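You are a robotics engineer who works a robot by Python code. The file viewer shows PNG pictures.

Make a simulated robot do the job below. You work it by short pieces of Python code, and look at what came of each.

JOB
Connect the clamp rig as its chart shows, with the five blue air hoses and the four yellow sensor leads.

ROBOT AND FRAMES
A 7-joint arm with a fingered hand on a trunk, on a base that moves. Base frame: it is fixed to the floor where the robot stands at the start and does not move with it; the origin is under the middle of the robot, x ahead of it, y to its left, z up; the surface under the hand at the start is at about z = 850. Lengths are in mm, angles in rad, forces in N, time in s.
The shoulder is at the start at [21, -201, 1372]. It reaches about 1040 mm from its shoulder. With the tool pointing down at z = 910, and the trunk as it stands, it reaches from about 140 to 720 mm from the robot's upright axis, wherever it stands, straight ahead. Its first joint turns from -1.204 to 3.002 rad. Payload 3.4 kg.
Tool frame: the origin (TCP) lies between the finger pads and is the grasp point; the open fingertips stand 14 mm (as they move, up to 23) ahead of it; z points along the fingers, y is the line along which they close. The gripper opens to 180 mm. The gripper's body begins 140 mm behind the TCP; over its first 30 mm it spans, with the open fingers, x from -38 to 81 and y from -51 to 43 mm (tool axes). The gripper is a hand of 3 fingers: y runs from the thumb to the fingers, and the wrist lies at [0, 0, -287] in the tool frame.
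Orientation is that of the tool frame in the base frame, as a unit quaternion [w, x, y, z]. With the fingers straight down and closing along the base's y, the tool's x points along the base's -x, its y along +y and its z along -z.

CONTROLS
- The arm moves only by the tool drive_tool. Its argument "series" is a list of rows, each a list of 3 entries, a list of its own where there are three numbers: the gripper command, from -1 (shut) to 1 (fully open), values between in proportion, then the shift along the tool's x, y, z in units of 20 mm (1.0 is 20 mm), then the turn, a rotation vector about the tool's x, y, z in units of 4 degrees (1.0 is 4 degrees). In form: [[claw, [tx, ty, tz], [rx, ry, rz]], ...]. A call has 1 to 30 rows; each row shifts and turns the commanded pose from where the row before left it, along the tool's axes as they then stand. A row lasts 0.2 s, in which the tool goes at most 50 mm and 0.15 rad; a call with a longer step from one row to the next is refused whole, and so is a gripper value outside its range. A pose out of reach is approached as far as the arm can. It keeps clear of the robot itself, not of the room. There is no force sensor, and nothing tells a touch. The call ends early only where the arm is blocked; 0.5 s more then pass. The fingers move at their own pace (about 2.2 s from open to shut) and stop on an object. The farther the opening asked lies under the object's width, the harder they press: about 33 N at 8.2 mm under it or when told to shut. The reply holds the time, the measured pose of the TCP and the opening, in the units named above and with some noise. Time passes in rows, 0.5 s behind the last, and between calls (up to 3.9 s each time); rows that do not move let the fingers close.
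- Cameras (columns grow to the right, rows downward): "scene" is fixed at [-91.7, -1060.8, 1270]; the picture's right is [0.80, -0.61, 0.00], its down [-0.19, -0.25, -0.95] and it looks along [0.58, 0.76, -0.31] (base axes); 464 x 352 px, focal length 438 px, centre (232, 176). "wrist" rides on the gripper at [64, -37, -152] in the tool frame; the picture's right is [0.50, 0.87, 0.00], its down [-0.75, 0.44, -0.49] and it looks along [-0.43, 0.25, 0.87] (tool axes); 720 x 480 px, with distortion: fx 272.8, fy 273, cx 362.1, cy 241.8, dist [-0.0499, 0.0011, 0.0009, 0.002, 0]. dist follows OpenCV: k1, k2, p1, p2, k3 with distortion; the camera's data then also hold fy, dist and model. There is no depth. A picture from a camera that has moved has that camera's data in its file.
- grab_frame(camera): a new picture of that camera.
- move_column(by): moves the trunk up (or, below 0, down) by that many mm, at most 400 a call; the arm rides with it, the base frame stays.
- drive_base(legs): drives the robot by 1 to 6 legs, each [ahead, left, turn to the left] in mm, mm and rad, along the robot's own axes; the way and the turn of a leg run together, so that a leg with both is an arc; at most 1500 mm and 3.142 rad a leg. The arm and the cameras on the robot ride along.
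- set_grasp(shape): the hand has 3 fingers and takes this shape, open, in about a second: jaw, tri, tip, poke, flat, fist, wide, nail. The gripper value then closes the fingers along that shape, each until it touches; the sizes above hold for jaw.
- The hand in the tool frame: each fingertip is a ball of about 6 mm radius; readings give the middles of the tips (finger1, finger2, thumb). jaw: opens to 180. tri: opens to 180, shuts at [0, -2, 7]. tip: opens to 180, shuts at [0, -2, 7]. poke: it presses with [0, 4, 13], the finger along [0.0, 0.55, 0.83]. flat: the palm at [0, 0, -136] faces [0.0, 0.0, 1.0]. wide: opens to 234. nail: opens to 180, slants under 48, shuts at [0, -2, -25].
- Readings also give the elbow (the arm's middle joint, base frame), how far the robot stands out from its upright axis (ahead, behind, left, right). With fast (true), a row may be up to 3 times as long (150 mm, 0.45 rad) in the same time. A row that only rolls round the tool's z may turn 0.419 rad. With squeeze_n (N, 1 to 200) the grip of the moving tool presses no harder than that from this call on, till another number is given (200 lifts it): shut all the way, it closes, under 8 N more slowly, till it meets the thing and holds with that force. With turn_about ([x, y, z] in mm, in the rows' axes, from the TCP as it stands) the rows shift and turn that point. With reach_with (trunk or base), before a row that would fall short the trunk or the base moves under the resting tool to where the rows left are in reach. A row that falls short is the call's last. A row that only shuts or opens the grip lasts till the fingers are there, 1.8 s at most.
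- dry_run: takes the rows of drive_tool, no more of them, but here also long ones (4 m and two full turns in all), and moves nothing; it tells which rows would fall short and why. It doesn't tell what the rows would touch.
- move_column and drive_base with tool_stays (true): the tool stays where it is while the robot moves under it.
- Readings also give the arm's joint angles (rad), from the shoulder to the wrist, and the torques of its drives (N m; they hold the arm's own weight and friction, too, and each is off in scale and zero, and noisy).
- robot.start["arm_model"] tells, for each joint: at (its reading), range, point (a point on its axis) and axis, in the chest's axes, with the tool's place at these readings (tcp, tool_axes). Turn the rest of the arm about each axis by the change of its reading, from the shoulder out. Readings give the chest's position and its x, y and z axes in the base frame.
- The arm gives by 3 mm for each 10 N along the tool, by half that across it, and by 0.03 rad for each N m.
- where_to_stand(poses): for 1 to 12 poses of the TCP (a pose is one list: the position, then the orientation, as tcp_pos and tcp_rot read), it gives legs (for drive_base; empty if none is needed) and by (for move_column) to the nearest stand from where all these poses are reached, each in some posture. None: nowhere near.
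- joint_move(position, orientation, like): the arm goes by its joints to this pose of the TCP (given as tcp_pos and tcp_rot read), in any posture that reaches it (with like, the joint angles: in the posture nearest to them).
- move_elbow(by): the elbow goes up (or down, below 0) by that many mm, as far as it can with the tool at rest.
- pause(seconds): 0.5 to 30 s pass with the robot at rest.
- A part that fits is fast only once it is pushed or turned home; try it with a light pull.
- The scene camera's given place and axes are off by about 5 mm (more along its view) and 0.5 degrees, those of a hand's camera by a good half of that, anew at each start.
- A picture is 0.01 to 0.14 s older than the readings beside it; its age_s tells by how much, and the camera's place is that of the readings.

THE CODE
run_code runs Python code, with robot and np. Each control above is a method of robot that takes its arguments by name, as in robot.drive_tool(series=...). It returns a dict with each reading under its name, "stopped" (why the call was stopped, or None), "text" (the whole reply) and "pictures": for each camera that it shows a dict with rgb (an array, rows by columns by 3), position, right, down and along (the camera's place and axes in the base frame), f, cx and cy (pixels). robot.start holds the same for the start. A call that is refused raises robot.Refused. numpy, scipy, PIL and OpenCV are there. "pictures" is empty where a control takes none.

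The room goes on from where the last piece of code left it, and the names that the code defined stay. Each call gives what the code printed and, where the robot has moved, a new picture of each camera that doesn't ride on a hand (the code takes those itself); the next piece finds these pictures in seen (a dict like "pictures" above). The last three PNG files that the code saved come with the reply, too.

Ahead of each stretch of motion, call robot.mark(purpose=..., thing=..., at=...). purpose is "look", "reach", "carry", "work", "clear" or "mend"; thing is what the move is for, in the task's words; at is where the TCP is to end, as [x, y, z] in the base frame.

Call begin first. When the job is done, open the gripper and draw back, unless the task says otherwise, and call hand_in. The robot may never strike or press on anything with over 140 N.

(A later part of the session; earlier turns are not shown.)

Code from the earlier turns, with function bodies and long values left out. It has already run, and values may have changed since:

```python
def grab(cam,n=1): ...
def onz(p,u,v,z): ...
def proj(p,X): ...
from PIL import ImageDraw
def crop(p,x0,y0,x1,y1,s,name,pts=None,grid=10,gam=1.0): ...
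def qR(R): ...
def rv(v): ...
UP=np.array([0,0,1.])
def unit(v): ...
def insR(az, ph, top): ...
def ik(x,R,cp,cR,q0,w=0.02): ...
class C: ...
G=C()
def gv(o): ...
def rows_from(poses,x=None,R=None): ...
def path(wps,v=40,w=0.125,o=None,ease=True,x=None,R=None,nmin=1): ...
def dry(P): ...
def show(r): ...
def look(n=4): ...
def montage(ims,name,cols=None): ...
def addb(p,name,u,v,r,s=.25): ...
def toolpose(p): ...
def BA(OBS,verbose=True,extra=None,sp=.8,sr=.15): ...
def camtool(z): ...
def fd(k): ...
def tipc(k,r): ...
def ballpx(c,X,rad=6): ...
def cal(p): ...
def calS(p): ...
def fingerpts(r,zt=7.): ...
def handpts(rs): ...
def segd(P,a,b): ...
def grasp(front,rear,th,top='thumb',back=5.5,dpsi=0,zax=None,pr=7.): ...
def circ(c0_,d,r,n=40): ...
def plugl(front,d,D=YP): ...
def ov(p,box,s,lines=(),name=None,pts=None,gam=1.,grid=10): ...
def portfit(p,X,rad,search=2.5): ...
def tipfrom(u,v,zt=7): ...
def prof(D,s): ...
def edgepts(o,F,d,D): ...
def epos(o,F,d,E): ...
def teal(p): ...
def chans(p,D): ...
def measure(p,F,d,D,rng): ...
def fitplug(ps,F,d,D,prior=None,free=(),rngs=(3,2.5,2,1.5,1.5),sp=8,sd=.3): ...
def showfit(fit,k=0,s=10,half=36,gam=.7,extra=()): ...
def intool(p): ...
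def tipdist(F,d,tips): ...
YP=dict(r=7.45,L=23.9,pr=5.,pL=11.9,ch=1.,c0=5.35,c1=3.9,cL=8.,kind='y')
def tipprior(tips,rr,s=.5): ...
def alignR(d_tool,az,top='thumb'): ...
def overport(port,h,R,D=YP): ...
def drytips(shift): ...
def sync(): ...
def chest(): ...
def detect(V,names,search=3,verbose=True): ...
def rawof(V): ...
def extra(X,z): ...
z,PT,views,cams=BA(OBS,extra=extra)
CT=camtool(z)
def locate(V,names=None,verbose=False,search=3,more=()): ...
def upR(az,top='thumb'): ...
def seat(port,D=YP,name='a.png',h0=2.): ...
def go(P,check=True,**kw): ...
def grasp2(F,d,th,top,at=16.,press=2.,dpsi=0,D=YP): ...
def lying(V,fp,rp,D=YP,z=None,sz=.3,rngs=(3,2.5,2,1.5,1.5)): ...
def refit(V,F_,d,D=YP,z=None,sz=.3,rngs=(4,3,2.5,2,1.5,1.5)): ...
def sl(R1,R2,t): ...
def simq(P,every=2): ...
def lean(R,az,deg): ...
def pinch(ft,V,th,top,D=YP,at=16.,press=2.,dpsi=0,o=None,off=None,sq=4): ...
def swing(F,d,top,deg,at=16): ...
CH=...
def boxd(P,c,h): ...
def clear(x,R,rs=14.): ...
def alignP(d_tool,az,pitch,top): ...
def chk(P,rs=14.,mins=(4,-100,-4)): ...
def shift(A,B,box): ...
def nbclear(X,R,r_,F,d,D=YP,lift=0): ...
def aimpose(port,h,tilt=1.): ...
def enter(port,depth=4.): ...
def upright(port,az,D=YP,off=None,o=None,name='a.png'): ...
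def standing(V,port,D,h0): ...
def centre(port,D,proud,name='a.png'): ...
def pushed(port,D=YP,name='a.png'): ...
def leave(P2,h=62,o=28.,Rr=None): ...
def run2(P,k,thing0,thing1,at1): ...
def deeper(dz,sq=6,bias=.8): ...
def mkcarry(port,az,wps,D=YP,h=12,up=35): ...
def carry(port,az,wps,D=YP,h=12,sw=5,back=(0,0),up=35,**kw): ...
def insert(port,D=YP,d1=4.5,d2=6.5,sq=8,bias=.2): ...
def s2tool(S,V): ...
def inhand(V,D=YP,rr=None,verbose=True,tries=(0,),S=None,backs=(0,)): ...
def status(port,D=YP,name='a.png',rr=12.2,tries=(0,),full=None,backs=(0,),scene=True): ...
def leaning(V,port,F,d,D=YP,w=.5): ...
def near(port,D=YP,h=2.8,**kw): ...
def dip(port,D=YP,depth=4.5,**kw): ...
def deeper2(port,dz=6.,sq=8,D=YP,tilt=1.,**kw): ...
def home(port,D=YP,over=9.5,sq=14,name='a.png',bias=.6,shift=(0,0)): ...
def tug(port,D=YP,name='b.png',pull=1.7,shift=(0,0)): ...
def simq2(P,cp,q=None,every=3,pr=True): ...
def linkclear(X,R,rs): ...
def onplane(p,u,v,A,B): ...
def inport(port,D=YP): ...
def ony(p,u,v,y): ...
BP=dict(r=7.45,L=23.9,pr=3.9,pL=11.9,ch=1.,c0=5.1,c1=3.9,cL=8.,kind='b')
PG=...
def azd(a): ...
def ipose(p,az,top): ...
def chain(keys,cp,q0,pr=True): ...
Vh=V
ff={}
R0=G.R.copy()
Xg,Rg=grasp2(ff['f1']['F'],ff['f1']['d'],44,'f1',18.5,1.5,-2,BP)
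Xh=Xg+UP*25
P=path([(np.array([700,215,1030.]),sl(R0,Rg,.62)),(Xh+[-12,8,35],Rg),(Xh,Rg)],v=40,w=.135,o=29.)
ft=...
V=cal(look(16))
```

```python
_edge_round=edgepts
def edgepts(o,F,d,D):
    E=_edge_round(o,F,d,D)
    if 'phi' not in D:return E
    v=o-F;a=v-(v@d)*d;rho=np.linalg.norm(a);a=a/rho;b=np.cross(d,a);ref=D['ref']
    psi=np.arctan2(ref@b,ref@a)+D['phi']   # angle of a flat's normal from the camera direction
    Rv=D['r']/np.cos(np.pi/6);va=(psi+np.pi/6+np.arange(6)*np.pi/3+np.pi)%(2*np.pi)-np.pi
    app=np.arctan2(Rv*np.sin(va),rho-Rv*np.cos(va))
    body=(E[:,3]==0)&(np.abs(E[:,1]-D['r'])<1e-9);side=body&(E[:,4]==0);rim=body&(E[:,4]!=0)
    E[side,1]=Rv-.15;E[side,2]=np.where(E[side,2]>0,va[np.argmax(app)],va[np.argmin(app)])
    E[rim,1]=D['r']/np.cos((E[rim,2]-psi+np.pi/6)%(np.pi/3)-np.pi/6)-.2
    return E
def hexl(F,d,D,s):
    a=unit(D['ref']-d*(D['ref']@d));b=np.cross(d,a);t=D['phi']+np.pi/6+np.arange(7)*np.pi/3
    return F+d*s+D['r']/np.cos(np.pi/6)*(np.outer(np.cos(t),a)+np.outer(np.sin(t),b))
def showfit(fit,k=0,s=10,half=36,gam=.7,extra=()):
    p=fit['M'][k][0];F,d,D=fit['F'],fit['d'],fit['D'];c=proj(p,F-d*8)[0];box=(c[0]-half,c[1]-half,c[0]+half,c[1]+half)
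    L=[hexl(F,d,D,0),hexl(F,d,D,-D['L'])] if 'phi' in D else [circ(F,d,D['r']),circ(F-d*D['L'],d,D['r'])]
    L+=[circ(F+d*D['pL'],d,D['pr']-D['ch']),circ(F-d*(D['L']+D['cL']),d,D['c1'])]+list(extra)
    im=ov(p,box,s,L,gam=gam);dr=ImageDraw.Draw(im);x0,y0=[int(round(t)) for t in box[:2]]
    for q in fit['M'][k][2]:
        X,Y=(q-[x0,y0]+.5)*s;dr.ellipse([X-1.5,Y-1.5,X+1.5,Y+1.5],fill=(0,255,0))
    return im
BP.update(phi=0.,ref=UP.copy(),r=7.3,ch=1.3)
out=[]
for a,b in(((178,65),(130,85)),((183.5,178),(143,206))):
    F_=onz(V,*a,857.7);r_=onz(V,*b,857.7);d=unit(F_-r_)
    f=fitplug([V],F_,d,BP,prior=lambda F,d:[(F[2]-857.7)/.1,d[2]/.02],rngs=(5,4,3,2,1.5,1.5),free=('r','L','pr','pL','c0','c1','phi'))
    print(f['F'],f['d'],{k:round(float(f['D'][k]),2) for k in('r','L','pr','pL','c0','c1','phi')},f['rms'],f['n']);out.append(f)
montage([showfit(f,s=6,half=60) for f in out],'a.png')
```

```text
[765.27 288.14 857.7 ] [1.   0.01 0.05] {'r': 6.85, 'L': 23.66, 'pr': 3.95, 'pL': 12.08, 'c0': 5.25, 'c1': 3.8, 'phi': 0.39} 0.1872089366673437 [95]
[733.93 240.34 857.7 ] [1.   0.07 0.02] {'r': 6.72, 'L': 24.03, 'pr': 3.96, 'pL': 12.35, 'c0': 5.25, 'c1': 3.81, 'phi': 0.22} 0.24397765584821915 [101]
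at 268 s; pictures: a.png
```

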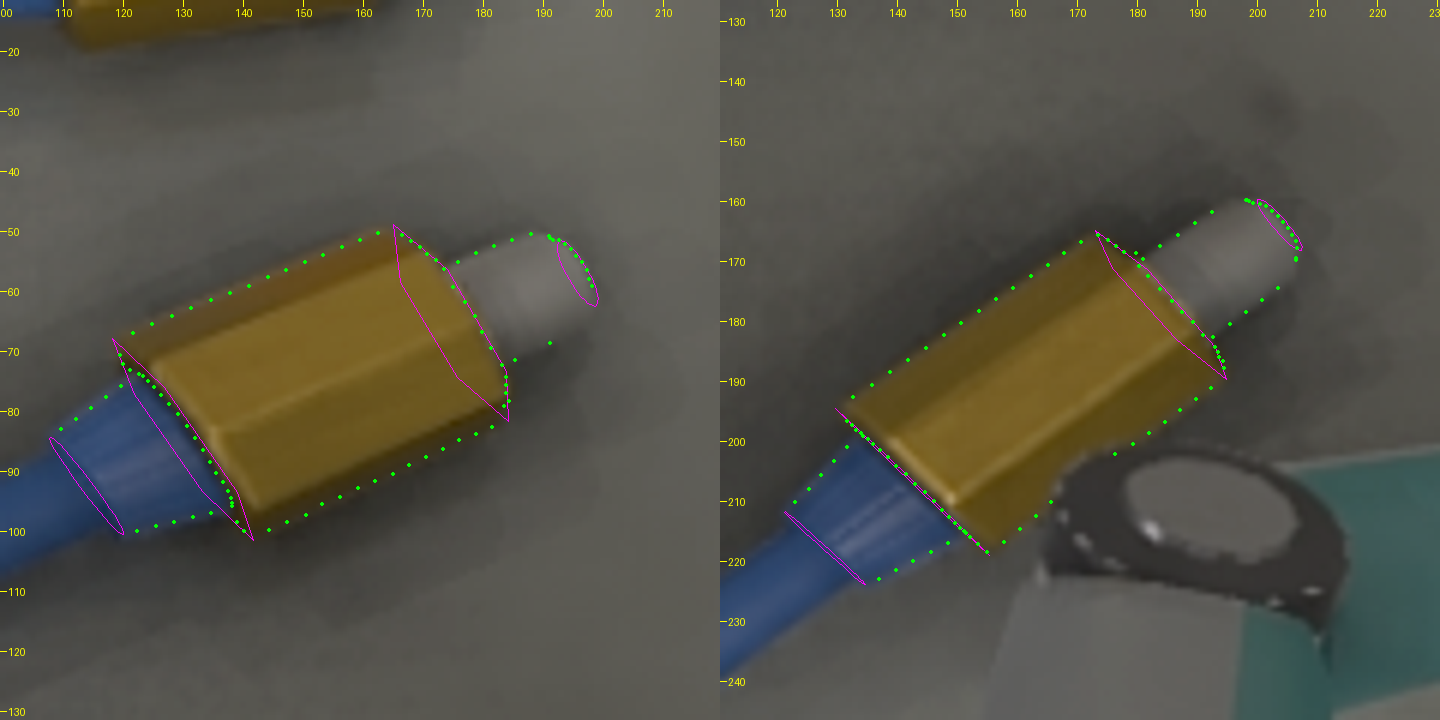

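```python
def edgepts(o,F,d,D):
    E=_edge_round(o,F,d,D)
    if 'phi' not in D:return E
    v=o-F;a=v-(v@d)*d;rho=np.linalg.norm(a);a=a/rho;b=np.cross(d,a);ref=D['ref'];h=np.pi/8
    psi=np.arctan2(ref@b,ref@a)+D['phi']
    Rv=D['r']/np.cos(h);va=(psi+h+np.arange(8)*2*h+np.pi)%(2*np.pi)-np.pi
    app=np.arctan2(Rv*np.sin(va),rho-Rv*np.cos(va))
    body=(E[:,3]==0)&(np.abs(E[:,1]-D['r'])<1e-9);side=body&(E[:,4]==0);rim=body&(E[:,4]!=0)
    E[side,1]=Rv-.08;E[side,2]=np.where(E[side,2]>0,va[np.argmax(app)],va[np.argmin(app)])
    E[rim,1]=D['r']/np.cos((E[rim,2]-psi+h)%(2*h)-h)-.2
    return E
def hexl(F,d,D,s):
    a=unit(D['ref']-d*(D['ref']@d));b=np.cross(d,a);t=D['phi']+np.pi/8+np.arange(9)*np.pi/4
    return F+d*s+D['r']/np.cos(np.pi/8)*(np.outer(np.cos(t),a)+np.outer(np.sin(t),b))
BP.update(r=7.2,pr=3.96,pL=12.1,c0=5.25,c1=3.8,L=23.9,phi=0.)
o2=[]
for f in out:
    f=fitplug([V],f['F'],f['d'],BP,prior=lambda F,d:[(F[2]-857.7)/.1,d[2]/.02],rngs=(3,2,1.5,1.5),free=('r','L','pr','pL','c0','c1','phi'))
    print(f['F'],f['d'],{k:round(float(f['D'][k]),2) for k in('r','L','pr','pL','c0','c1','phi')},f['rms'],f['n']);o2.append(f)
BP['r']=float(np.mean([f['D']['r'] for f in o2]))
ft=refit(V,ft['F'],ft['d'],BP,z=850.3+BP['r'])
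montage([showfit(o2[0],s=6,half=60),showfit(ft,s=10,half=36)],'a.png')
```

```text
[765.14 288.15 857.7 ] [1.   0.01 0.05] {'r': 7.23, 'L': 23.45, 'pr': 3.94, 'pL': 12.21, 'c0': 5.2, 'c1': 3.87, 'phi': -0.02} 0.19911531837065521 [96]
[733.7  240.29 857.7 ] [1.   0.07 0.01] {'r': 7.33, 'L': 23.82, 'pr': 3.98, 'pL': 12.55, 'c0': 5.24, 'c1': 3.79, 'phi': 0.01} 0.19941497497214458 [101]
F [808.1  170.42 857.4 ] az 2.9 dz -0.02 sd [0.32 0.17 0.37 0.01 0.01] rms 0.27 [65]
at 268 s; pictures: a.png
```

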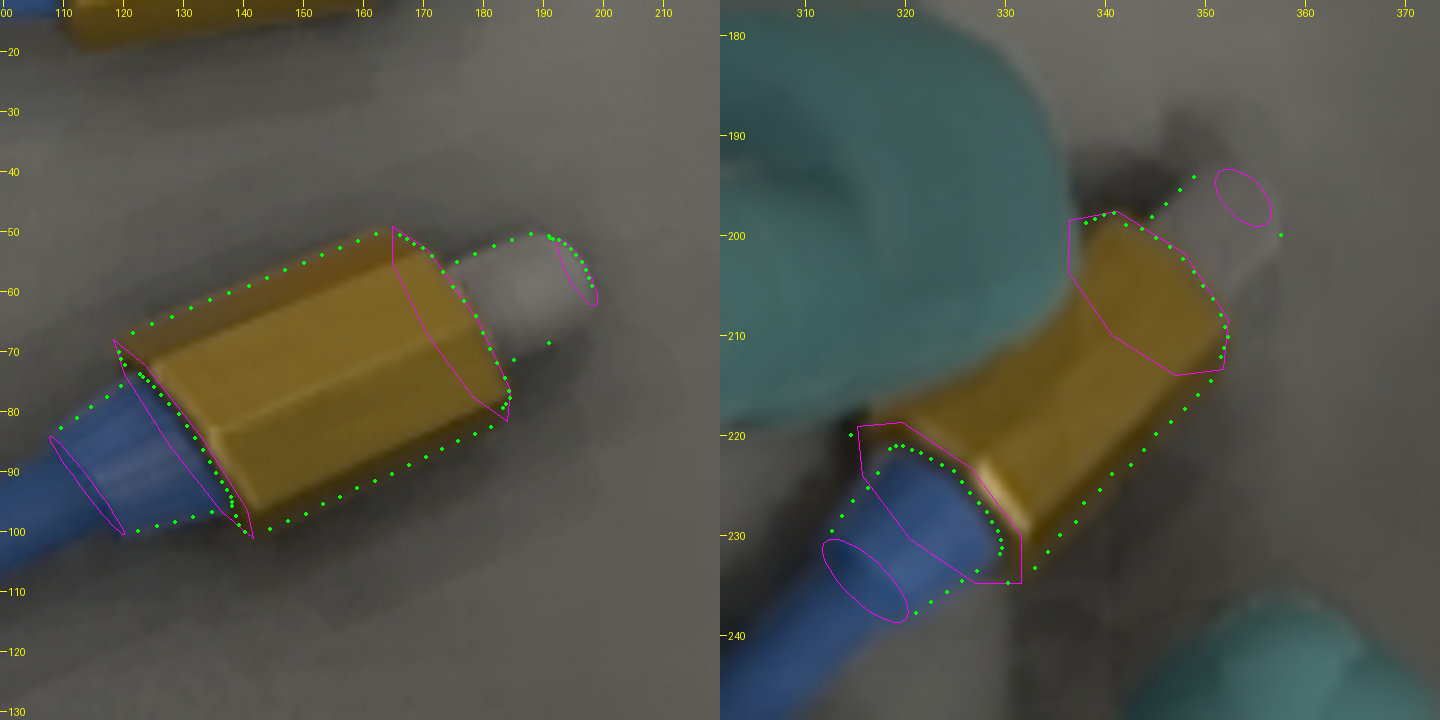

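```python
def mkch(pw):
    def chans(p,D):
        a=p['rgb'].astype(float)
        if D['kind']=='y': return [np.sqrt(a.max(2))*12,np.sqrt(a.mean(2))*12,-((a[...,0]+a[...,1])/2-a[...,2])]
        c=(a[...,0]-a[...,2])/((a.sum(2)+60)/250)**pw*1.2
        return [-c,np.sqrt(a.mean(2))*12,c]
    return chans
for pw in(0,.5,1):
    chans=mkch(pw);V.pop('_c',None);Vh.pop('_c',None)
    for vv,f in[(V,o2[0]),(V,o2[1]),(V,ft),(Vh,ff['f1']),(Vh,ff['f2']),(Vh,ff['f3'])]:
        g=fitplug([vv],f['F'],f['d'],BP,prior=lambda F,d:[(F[2]-857.6)/.1,d[2]/.01],rngs=(2,1.5,1.5),free=('r','L','c0'))
        print(pw,g['F'],{k:round(float(g['D'][k]),2) for k in('r','L','c0')},round(g['rms'],2),g['n'])
```

```text
0 [764.96 288.25 857.61] {'r': 7.28, 'L': 23.55, 'c0': 5.17} 0.18 [79]
0 [733.8  240.29 857.61] {'r': 7.3, 'L': 23.84, 'c0': 5.4} 0.22 [100]
0 [808.28 170.29 857.6 ] {'r': 6.93, 'L': 23.65, 'c0': 5.21} 0.07 [62]
0 [809.86 171.98 857.6 ] {'r': 6.85, 'L': 22.75, 'c0': 4.27} 0.12 [71]
0 [735.45 241.37 857.6 ] {'r': 7.08, 'L': 22.76, 'c0': 4.57} 0.15 [82]
0 [766.97 289.99 857.6 ] {'r': 6.95, 'L': 22.93, 'c0': 4.43} 0.1 [78]
0.5 [765.14 288.21 857.61] {'r': 7.28, 'L': 23.47, 'c0': 5.27} 0.25 [98]
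0.5 [733.78 240.29 857.61] {'r': 7.31, 'L': 23.89, 'c0': 5.33} 0.21 [100]
0.5 [808.26 170.34 857.6 ] {'r': 6.97, 'L': 23.68, 'c0': 5.27} 0.1 [64]
0.5 [809.84 171.93 857.6 ] {'r': 6.93, 'L': 23.0, 'c0': 4.65} 0.12 [71]
0.5 [735.39 241.46 857.6 ] {'r': 7.23, 'L': 23.02, 'c0': 4.89} 0.16 [82]
0.5 [766.6  289.91 857.6 ] {'r': 7.34, 'L': 22.86, 'c0': 4.79} 0.13 [79]
1 [765.2  288.18 857.6 ] {'r': 7.25, 'L': 23.49, 'c0': 5.26} 0.28 [96]
1 [733.81 240.31 857.61] {'r': 7.29, 'L': 23.92, 'c0': 5.25} 0.23 [101]
1 [808.35 170.38 857.6 ] {'r': 6.89, 'L': 23.78, 'c0': 5.3} 0.2 [65]
1 [809.79 171.93 857.6 ] {'r': 7.03, 'L': 23.13, 'c0': 4.97} 0.13 [72]
1 [735.29 241.54 857.6 ] {'r': 7.3, 'L': 23.16, 'c0': 5.08} 0.25 [82]
1 [766.11 290.19 857.6 ] {'r': 7.91, 'L': 22.58, 'c0': 5.11} 0.14 [80]
at 268 s; pictures: none, as the robot has not moved
```

```python
chans=mkch(.4);V.pop('_c',None);BP.update(r=7.1,L=23.7,c0=5.27,pr=3.97,pL=12.2);ZB=857.5
_fitplug0=fitplug
def fitplug(ps,F,d,D,**kw):
    if 'phi' in D:
        if np.allclose(ps[0]['position'],CT['position']):D=dict(D,ref=fd(G.top))
        elif abs(unit(d)[2])>.7:D=dict(D,ref=G.R@fd(G.top))
        else:D=dict(D,ref=UP)
    return _fitplug0(ps,F,d,D,**kw)
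ft=refit(V,ft['F'],ft['d'],BP,z=ZB)
V2=pinch(ft,V,43,'f1',BP,at=18.5,press=1.5,dpsi=0)
ft=inhand(V2,BP,tries=(0,-6,6));showfit(ft,s=8,half=45).save('a.png');crop(V2,0,0,720,480,2,'b.png',grid=50)
```

```text
F [808.21 170.29 857.45] az 3.1 dz -0.01 sd [0.25 0.14 0.29 0.   0.01] rms 0.09 [65]
t 269.5 stop None tcp [791.  171.3 866.8] err [-0.38  0.56  1.68] rot err [ 0.08 -0.09  0.1 ] open 13.6
  tips [[10.2, 5.7, 7.7], [-13.5, 8.7, 6.9], [0.2, -13.3, 7.1]] q [0.913, 0.525, -1.529, 0.871, 0.351, -0.333, 2.218]
F [ 4.11  3.6  20.96] d [0.58 0.32 0.75] tilt 41.2 rms 0.16 [39] [ -5.79 -19.15 -18.02] [13.55 12.93 12.97]
at 270 s; pictures: scene, a.png, b.png
```

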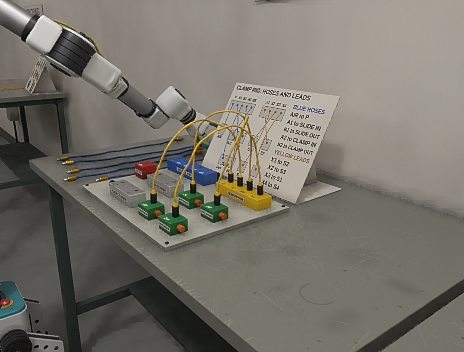

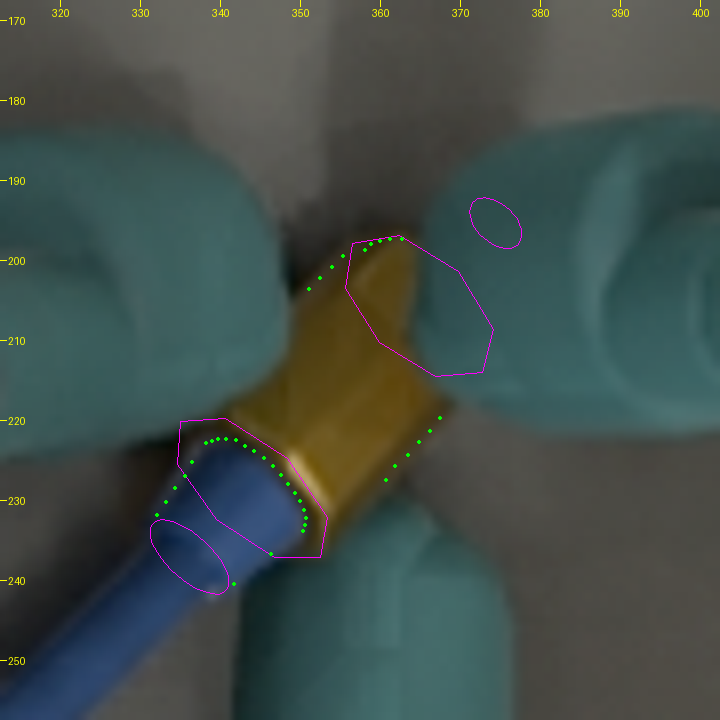

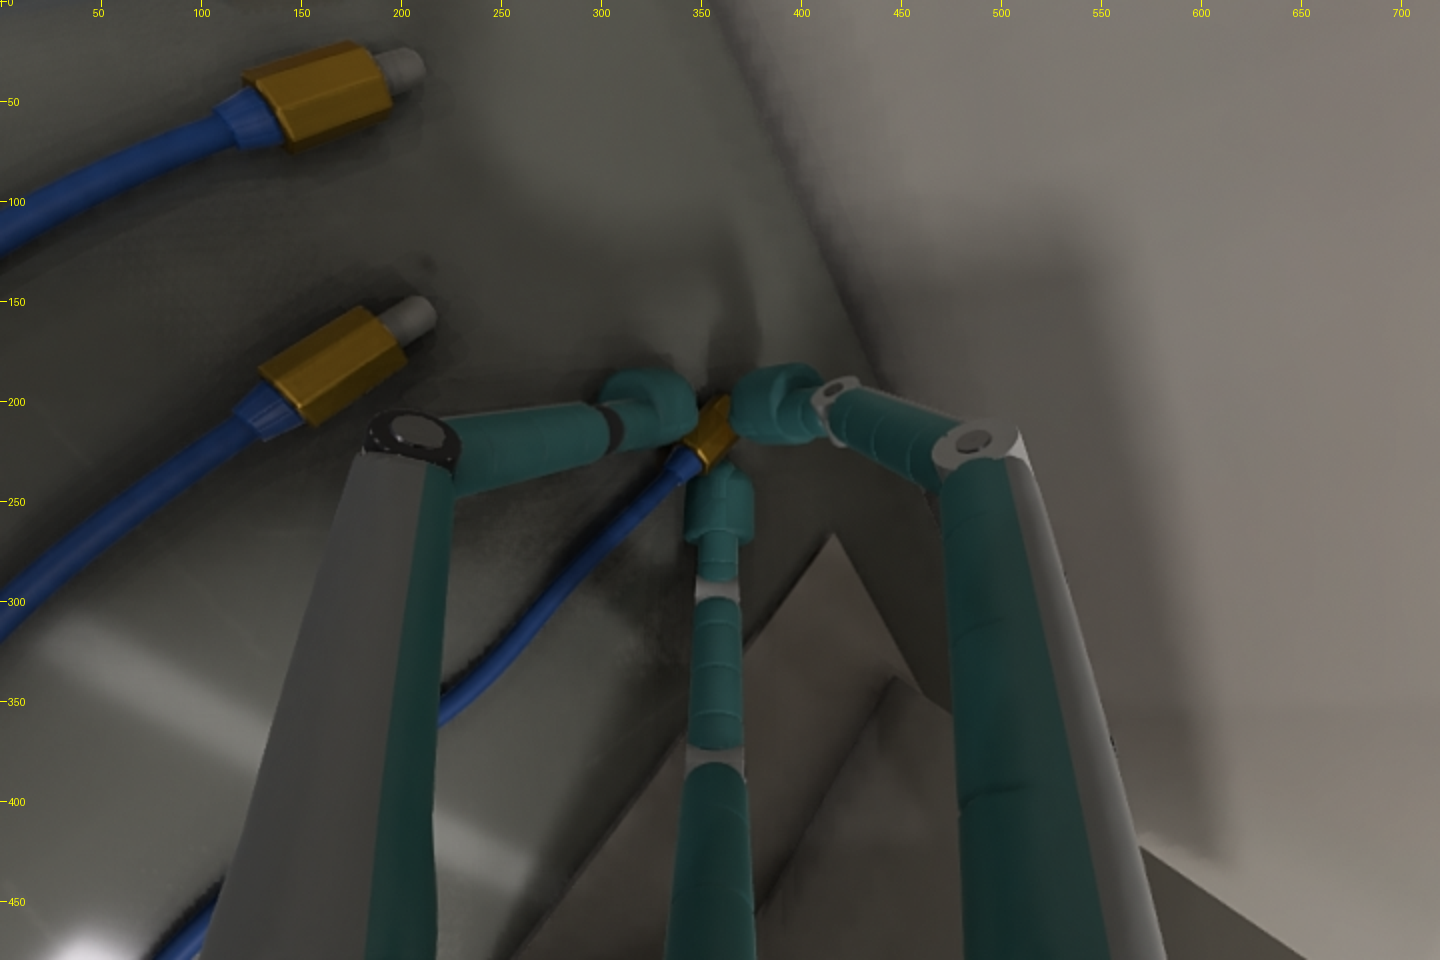

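```python
G.F,G.d=ft['F'],ft['d']
def plan(port,az,W,back,sw=8,h=9,up=28,D=BP):
    F_,d_=swing(G.F,G.d,G.top,sw);Ri=alignR(d_,az,G.top);Xi=(PT[port] if port in PT else PG[port])+UP*h-Ri@(F_+d_*D['pL'])
    P=[(G.x+np.r_[np.array(back)*hh,hh],G.R,0.) for hh in(4,11,21)]
    P+=path([(np.array(a,float),sl(G.R,Ri,t)) for a,t in W]+[(Xi+UP*up,Ri),(Xi,Ri)],v=32,w=.13,o=0.,x=P[-1][0])
    ok=chk(P);print([round(clear(x,R)[0]) for x,R,o in P]);return P
W=[((730,178,950),.12),((625,150,1010),.45),((570,20,1010),.85)]
for az in(0,30,55):
    P=plan('B2',az,W,(-.6,.1));simq(P,6)
```

```text
rows 19 min clearance chart/rig/table [22.56 21.79  2.32] [ 4 18  0]
would fall short: row 15, 16, 17, 18, 19 (row 15: the arm is stretched; short by 9.0 mm and 0.035 rad; no clear posture reaches the last pose from here; it does with the base 100.0 mm ahead and 0.0 to the left and the trunk moved by -300.0; with reach_with the robot looks for a place from which the rows are in reach)
[24, 27, 25, 23, 23, 33, 43, 61, 76, 82, 82, 84, 91, 89, 83, 73, 60, 44, 35]
0 [ 0.91  0.53 -1.52  0.87  0.36 -0.33  2.21] 0.0 0.0 [ 257.   95. 1223.] [ 579.  160. 1065.]
6 [ 1.12  0.81 -1.55  1.49  0.83 -0.86  1.97] 0.0 0.0 [ 243.    6. 1311.] [ 558.  169. 1216.]
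12 [ 1.33  0.76 -1.52  1.16  1.53 -1.56  1.44] 0.0 0.0 [ 274.   20. 1365.] [ 632.   70. 1292.]
18 [ 1.26  0.48 -1.67  0.35  1.57 -1.64  0.91] 51.6 9.4 [ 319.  113. 1323.] [ 642.  -27. 1214.]
rows 19 min clearance chart/rig/table [21.08 21.79  2.32] [ 4 18  0]
would fall short: row 17, 18, 19 (row 17: the arm is stretched; short by 30.0 mm and 0.07 rad; the last pose is in reach with the trunk moved by -200.0 mm; with reach_with the robot looks for a place from which the rows are in reach)
[24, 27, 25, 23, 21, 31, 40, 58, 75, 87, 89, 88, 93, 95, 91, 83, 71, 57, 48]
0 [ 0.91  0.53 -1.52  0.87  0.36 -0.33  2.21] 0.0 0.0 [ 257.   95. 1223.] [ 579.  160. 1065.]
6 [ 1.14  0.81 -1.59  1.5   0.82 -0.84  1.88] 0.0 0.0 [ 244.    5. 1316.] [ 556.  169. 1214.]
12 [ 1.37  0.78 -1.63  1.3   1.43 -1.52  1.21] 0.0 0.0 [ 273.   15. 1374.] [ 619.  112. 1292.]
18 [ 1.26  0.39 -1.91  0.35  1.57 -1.56  0.52] 24.8 4.5 [ 327.  143. 1312.] [ 658.   32. 1195.]
rows 20 min clearance chart/rig/table [19.74 21.79  2.32] [ 4 19  0]
every row is in reach
[24, 27, 25, 22, 20, 29, 37, 53, 69, 83, 91, 93, 96, 99, 105, 107, 103, 93, 81, 72]
0 [ 0.91  0.53 -1.52  0.87  0.36 -0.33  2.21] 0.0 0.0 [ 257.   95. 1223.] [ 579.  160. 1065.]
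6 [ 1.15  0.82 -1.62  1.5   0.78 -0.8   1.84] 0.0 0.0 [ 243.    4. 1317.] [ 552.  169. 1208.]
12 [ 1.39  0.83 -1.7   1.51  1.3  -1.41  1.14] 0.0 0.0 [ 259.   -1. 1380.] [ 584.  148. 1292.]
18 [ 1.29  0.56 -1.87  0.79  1.34 -1.54  0.42] 0.0 0.0 [ 308.   84. 1333.] [ 650.   69. 1196.]
19 [ 1.26  0.52 -1.86  0.71  1.34 -1.51  0.39] 0.0 0.0 [ 311.   97. 1320.] [ 650.   69. 1179.]
at 270 s; pictures: scene
```

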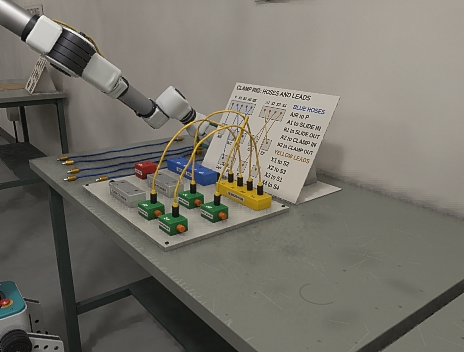

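```python
W=[((730,184,950),.12),((625,155,1015),.45),((570,20,1015),.85)]
r=carry('B2',62,W,BP,h=9,sw=8,back=(-.6,.15),up=28)
```

```text
rows 20 min clearance chart/rig/table [23.94 21.79  2.32] [ 0 19  0]
every row is in reach
t 274.6 stop None tcp [561.6 -62.2 937.7] err [-0.94  0.19 -1.01] rot err [ 0.11  0.2  -0.05] open 13.6
  tips [[6.9, 3.7, 6.8], [-13.8, 6.6, 7.0], [0.2, -13.3, 7.1]] q [1.367, 0.614, -2.042, 0.983, 1.382, -1.445, 0.456]
locate ['SI', 'CI', 'A2', 'B1', 'A1'] rms px 0.08 tool-cmd [-1.47  1.57 -0.63] [ 0.13  0.26 -0.05]
F [ 0.7   6.63 22.02] d [0.45 0.56 0.7 ] tilt 45.8 rms 0.23 [18, 69] [ -9.49 -16.98 -21.8 ] [13.74 12.15 12.05]
pin-port [6.34 0.41 9.09] (wrist only [3.73 0.04 9.26] ) dir [ 0.32  0.03 -0.95]
at 275 s; pictures: scene, a.png, b.png
```

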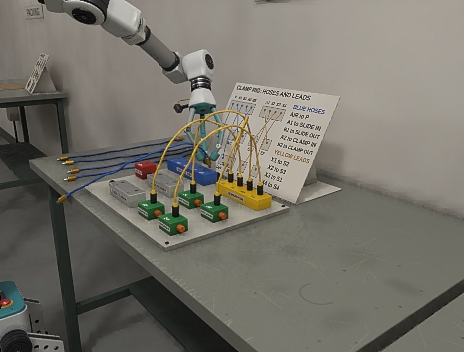

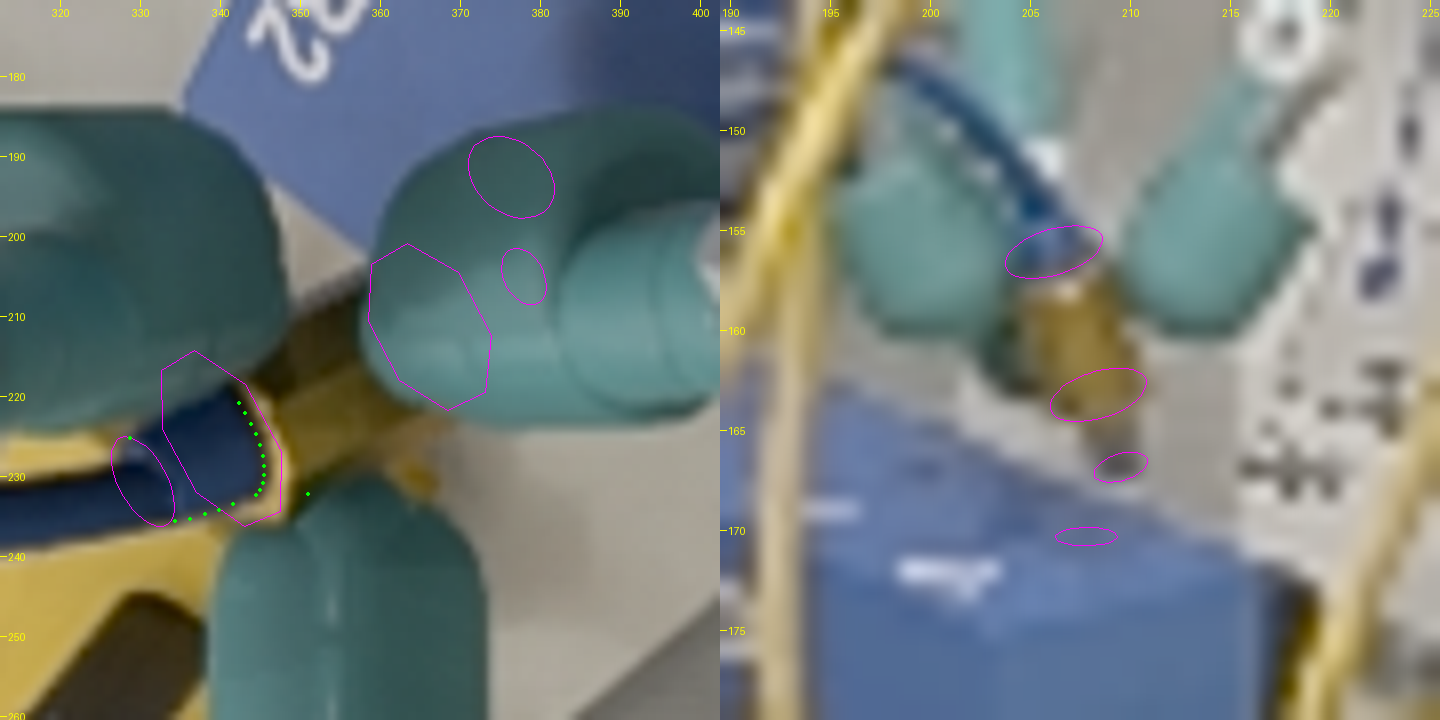

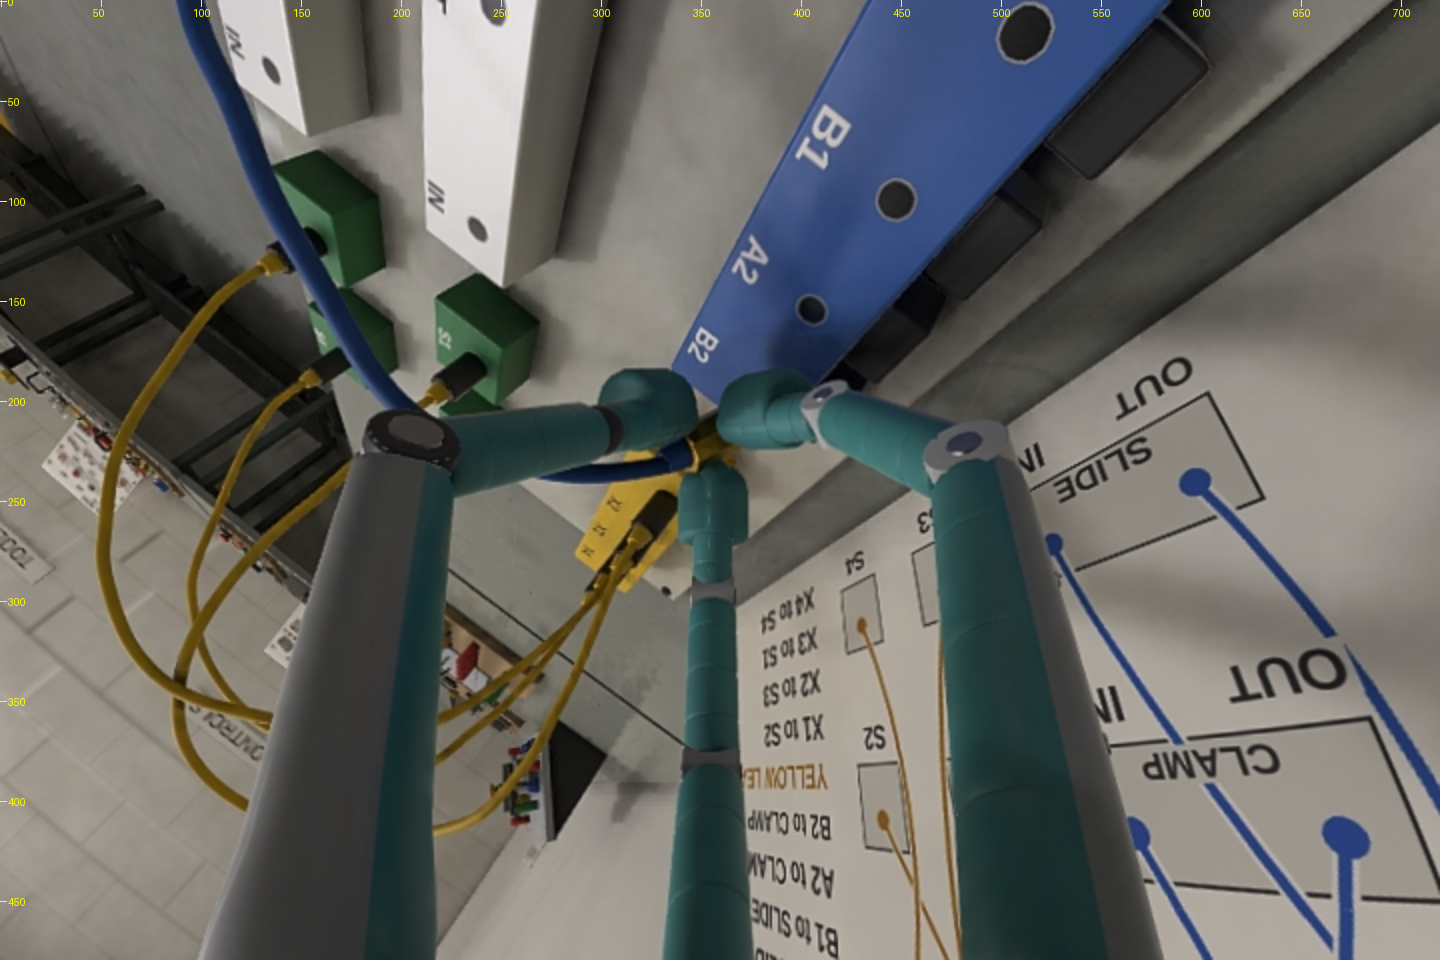

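```python
def chans(p,D):
    a=p['rgb'].astype(float)
    if D['kind']=='y': return [np.sqrt(a.max(2))*12,np.sqrt(a.mean(2))*12,-((a[...,0]+a[...,1])/2-a[...,2])]
    c=(a[...,0]-a[...,2])/((a.sum(2)+60)/250)**.75*1.9
    return [-c,np.sqrt(a.mean(2))*12,c*.7]
status('B2',BP,tries=(0,-5,5));crop(G.S,40,130,240,220,7,'b.png',grid=10)
for z in(857,845,830):print(onz(G.S,61.5,199.5,z))
```

```text
locate ['SI', 'CI', 'A2', 'B1', 'A1'] rms px 0.09 tool-cmd [-1.47  1.57 -0.64] [ 0.13  0.26 -0.05]
F [ 0.85  6.8  21.75] d [0.45 0.57 0.68] tilt 46.8 rms 0.24 [21, 69] [ -9.27 -16.87 -21.79] [13.56 12.16 12.01]
pin-port [6.71 0.81 9.26] (wrist only [ 8.59  0.17 10.12] ) dir [ 0.33  0.04 -0.94]
[183.2   50.77 857.  ]
[191.29  83.16 845.  ]
[201.41 123.65 830.  ]
at 275 s; pictures: a.png, b.png
```

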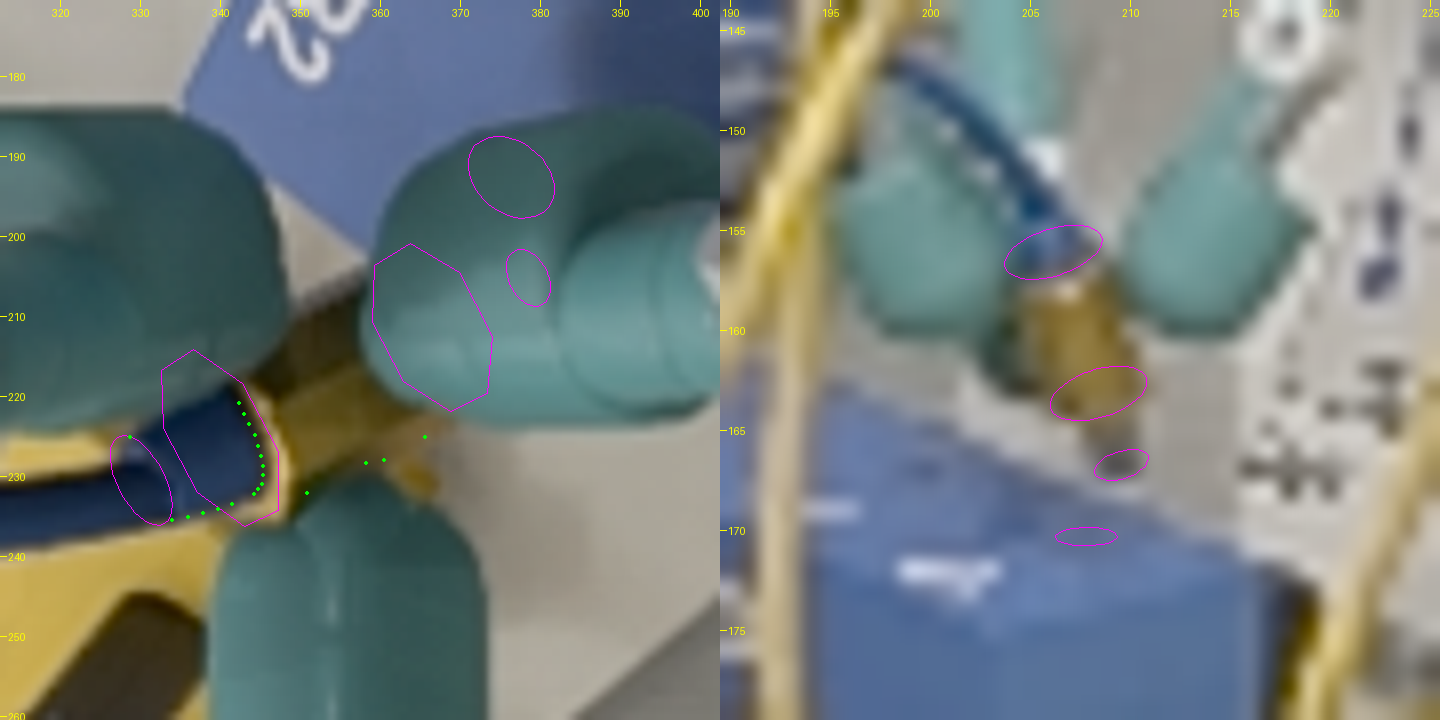

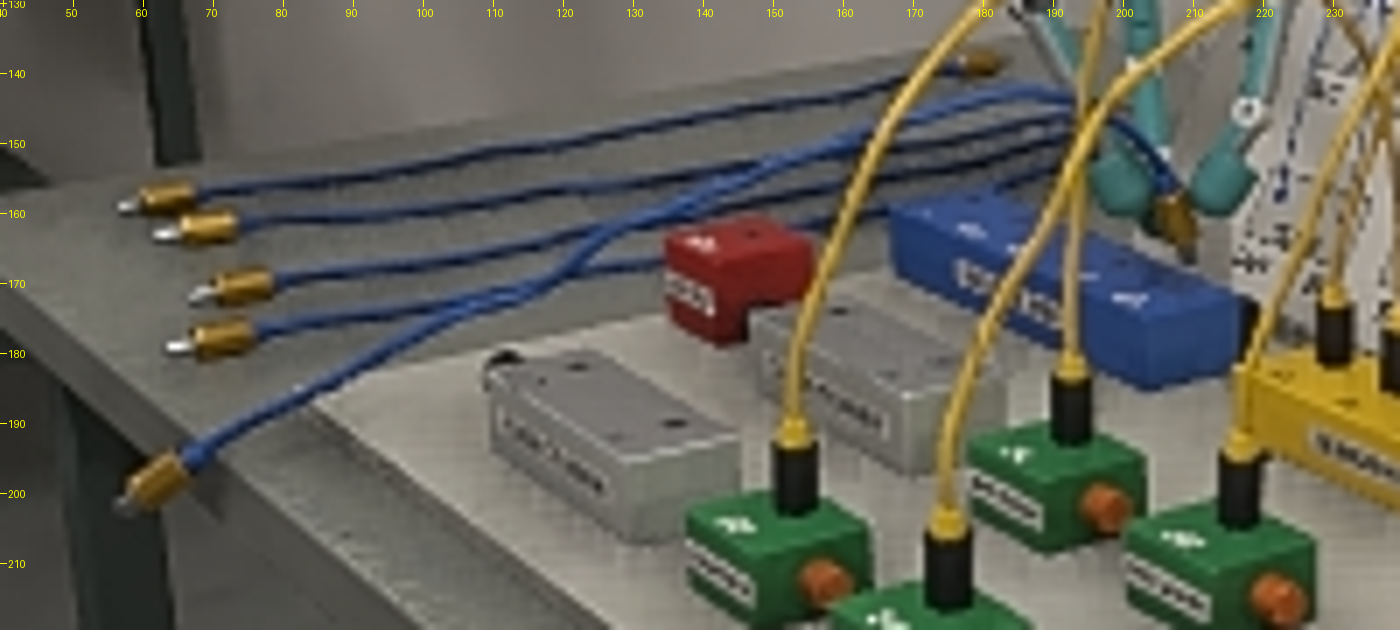

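```python
def near(port,D=YP,h=2.8,tilt=1.,sq=None,**kw):
    X,R=aimpose(port,0,tilt);h0=(G.pin-PT[port])[2];R0=G.R.copy();X0=aimpose(port,0,0)[0]
    robot.mark(purpose='work',thing=G.thing+' into '+port,at=(X-UP*12).tolist())
    P=[(X0+(X-X0)*t+UP*(h+(h0-h)*u),sl(R0,R,t),0.) for t,u in((.5,.6),(.9,.2),(1,0))]
    go(P,**({} if sq is None else dict(squeeze_n=sq)))
    return status(port,D,**kw)
near('B2',BP,h=3.5,tilt=.5,tries=(0,-5,5));
```

```text
t 276.6 stop None tcp [560.7 -60.9 933.5] err [-0.46  1.61  0.35] rot err [-0.04 -1.11  0.19] open 13.3
  tips [[6.9, 3.7, 6.8], [-13.2, 7.1, 6.4], [0.2, -13.3, 7.1]] q [1.211, 0.278, -2.089, 0.286, 1.534, -1.501, 0.061]
locate ['SI', 'CI', 'A2', 'B1', 'A1'] rms px 0.10 tool-cmd [0.32 1.71 1.21] [-0.05 -1.09  0.09]
F [-3.68  4.86 17.44] d [0.16 0.57 0.81] tilt 36.2 rms 0.47 [28, 37] [ -7.57  -9.16 -18.05] [13.01 11.56 11.23]
pin-port [ 3.21 -5.43 12.27] (wrist only [ 3.   -6.37 11.17] ) dir [ 0.2  -0.3  -0.93]
at 278 s; pictures: scene, a.png
```

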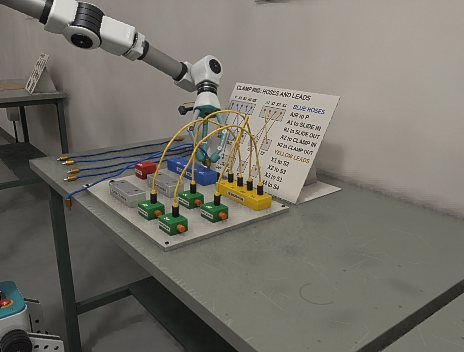

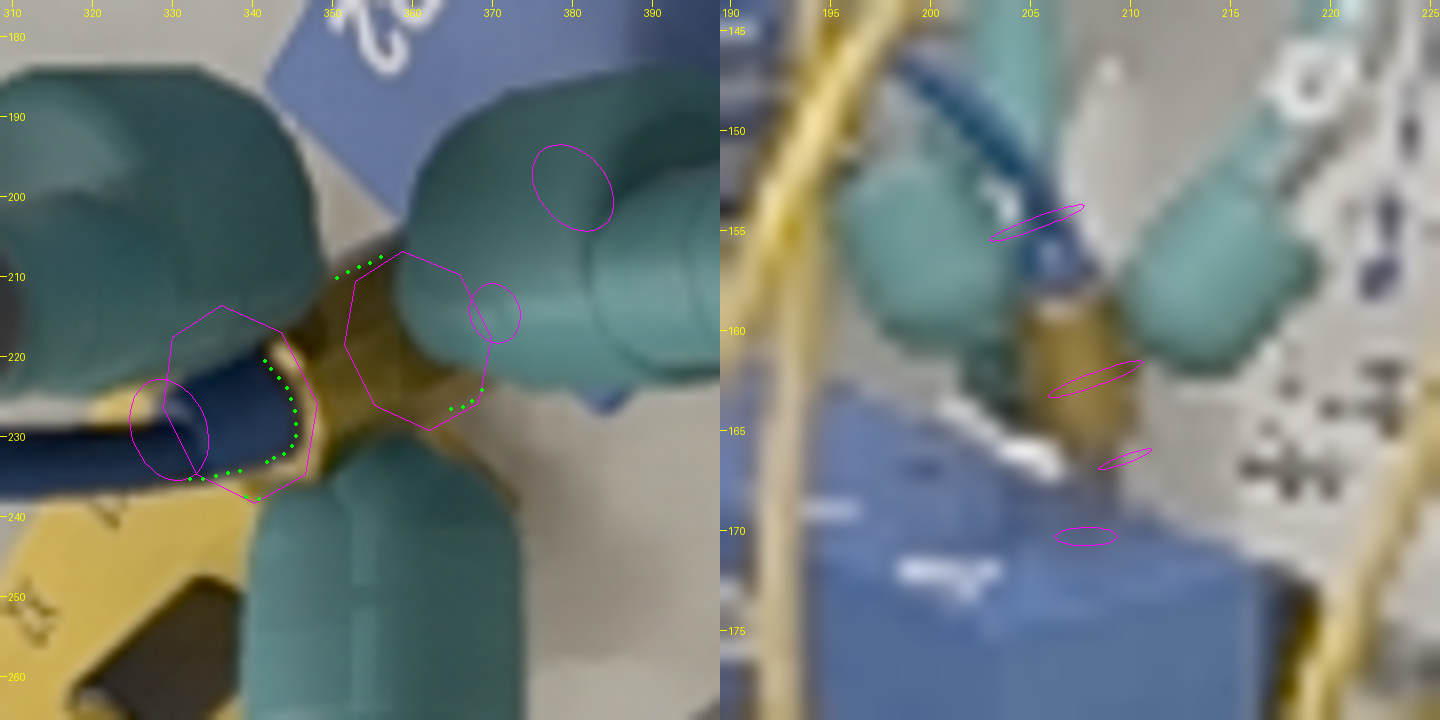

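```python
def inhand(V,D=YP,rr=None,verbose=True,tries=(0,),S=None,backs=(0,),side=(0,)):
    best=None;rs=np.array([D['r']+(6.2 if k==G.top else 4.9) for k in('f1','f2','thumb')]);x,R=V['tool']
    pr=lambda w:(lambda F,d:np.tile((tipdist(F,d,V['tips'])[1]-rs)/w,3))
    views=[intool(V)]+([s2tool(S,V)] if S is not None else [])
    for a in tries:
      for bk in backs:
       for sd in side:
        F,d=swing(G.F,G.d,G.top,a) if a else (G.F,G.d)
        if sd:
            pp=F-d*15;d=rv(unit(fd(G.top)-d*(fd(G.top)@d))*np.radians(sd))@d;F=pp+d*15
        f1=fitplug(views[:1],F-d*bk,d,D,prior=pr(1.2),rngs=(3,2.5,2,1.5),sp=3,sd=.12);ft=f1
        if S is not None:ft=fitplug(views,f1['F'],f1['d'],D,rngs=(1.5,1.5,1.25),prior=pr(1.5),sp=3,sd=.12)
        ft['pin1']=x+R@(f1['F']+f1['d']*D['pL']);sc=sum(ft['n'])/(1+(ft['rms']/.3)**2)
        if best is None or sc>best[0]:best=(sc,ft)
    ft=best[1]
    if verbose:print('F',ft['F'],'d',ft['d'],'tilt',np.degrees(np.arccos(ft['d'][2])).round(1),'rms',round(ft['rms'],2),ft['n'],*tipdist(ft['F'],ft['d'],V['tips'])[:2])
    return ft
def status(port,D=YP,name='a.png',rr=12.2,tries=(0,),full=None,backs=(0,),scene=True,side=(0,)):
    V=locate(cal(look()));S=calS(grab('scene',16));ft=inhand(V,D,rr,tries=tries,S=S if scene else None,backs=backs,side=side);x,R=V['tool'];pin=x+R@(ft['F']+ft['d']*D['pL']);print('pin-port',pin-PT[port],'(wrist only',ft['pin1']-PT[port],') dir',R@ft['d'])
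    ims=[showfit(ft,s=8,half=45,extra=[(circ(PT[port],UP,D['pr']+.4)-x)@R])]
    u=proj(S,PT[port])[0];ims.append(ov(S,(u[0]-15,u[1]-22,u[0]+15,u[1]+8),24,plugl(x+R@ft['F'],R@ft['d'],D)+[circ(PT[port],UP,D['pr']+.4)],gam=.7,grid=5))
    montage(ims,name);G.V,G.ft,G.pin,G.S=V,ft,pin,S;G.F,G.d=ft['F'],ft['d']
    if full:crop(V,0,0,720,480,2,full,grid=50)
    return V,ft,pin
G.F,G.d=np.array([.8,6.7,21.9]),unit([.45,.565,.69])
status('B2',BP,side=(0,-4,4));crop(G.S,40,130,240,220,7,'b.png',grid=10)
```

```text
locate ['SI', 'CI', 'A2', 'B1', 'A1'] rms px 0.09 tool-cmd [0.32 1.66 1.21] [-0.05 -1.09  0.08]
F [ 3.1   8.64 19.78] d [0.54 0.62 0.57] tilt 55.6 rms 0.29 [23, 55] [ -8.34 -17.37 -22.36] [11.73 12.05 12.27]
pin-port [5.47 4.53 5.48] (wrist only [ 5.01 -0.58  5.62] ) dir [ 0.27  0.16 -0.95]
at 278 s; pictures: a.png, b.png
```

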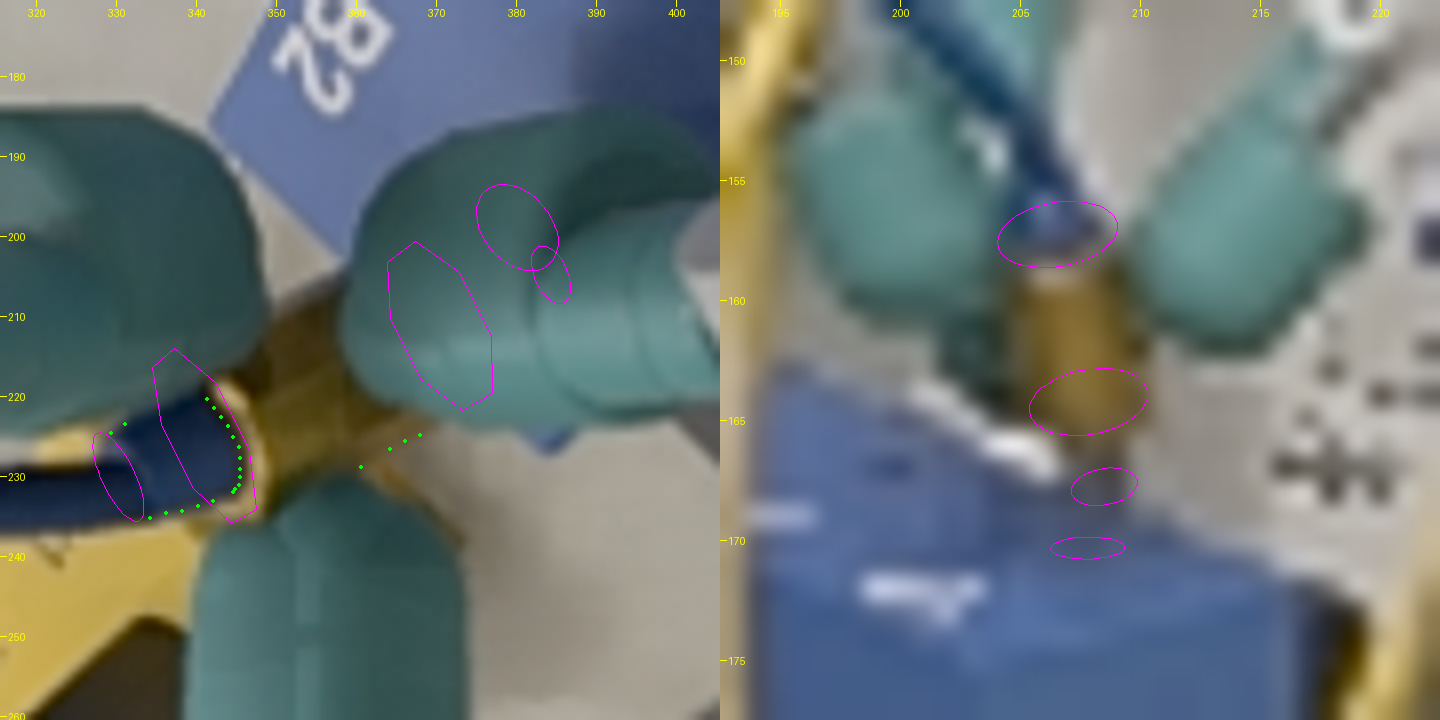

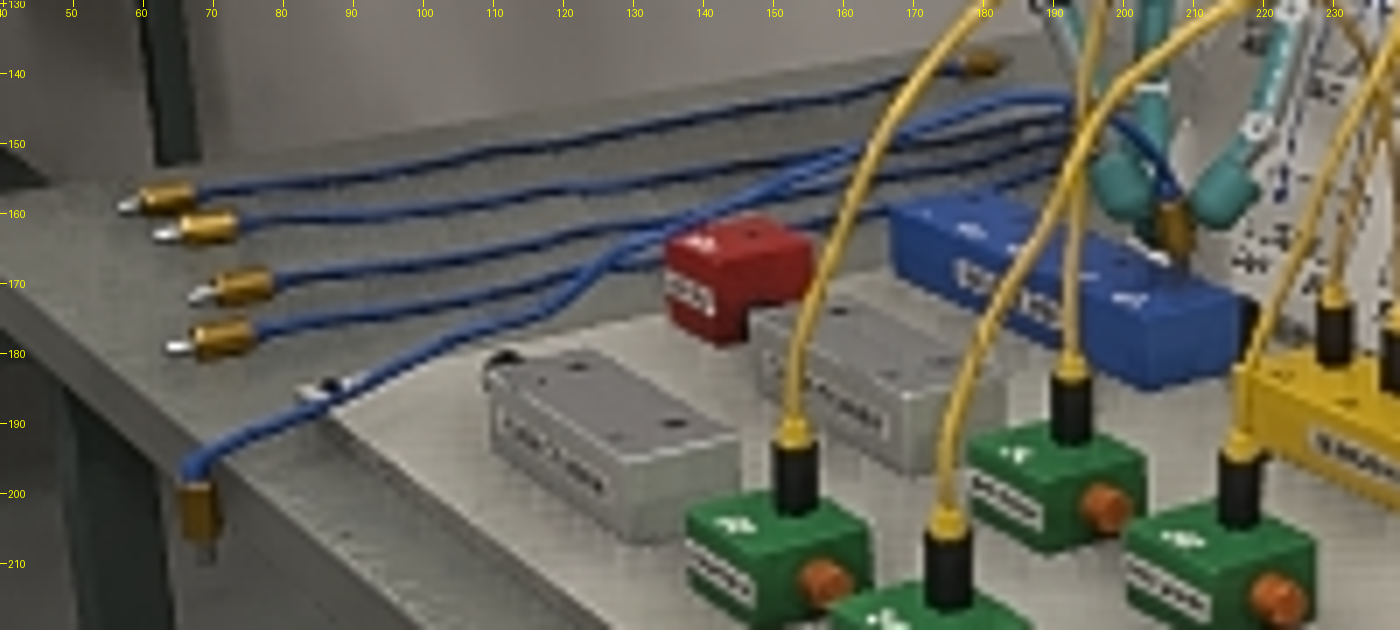

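```python
V=locate(cal(look(24)));S=calS(grab('scene',48))
a=V['rgb'].astype(float);q=dict(V);q['rgb']=np.clip(a*2.2,0,255).astype(np.uint8)
crop(q,315,192,385,247,18,'a.png',grid=5,gam=.8)
crop(S,196,150,220,176,36,'b.png',grid=2,gam=.8)
print(G.last['fingertips'])
```

```text
locate ['SI', 'CI', 'A2', 'B1', 'A1'] rms px 0.09 tool-cmd [0.32 1.66 1.21] [-0.05 -1.09  0.09]
[[6.9, 3.7, 6.8], [-13.2, 7.1, 6.4], [0.2, -13.3, 7.1]]
at 278 s; pictures: a.png, b.png
```

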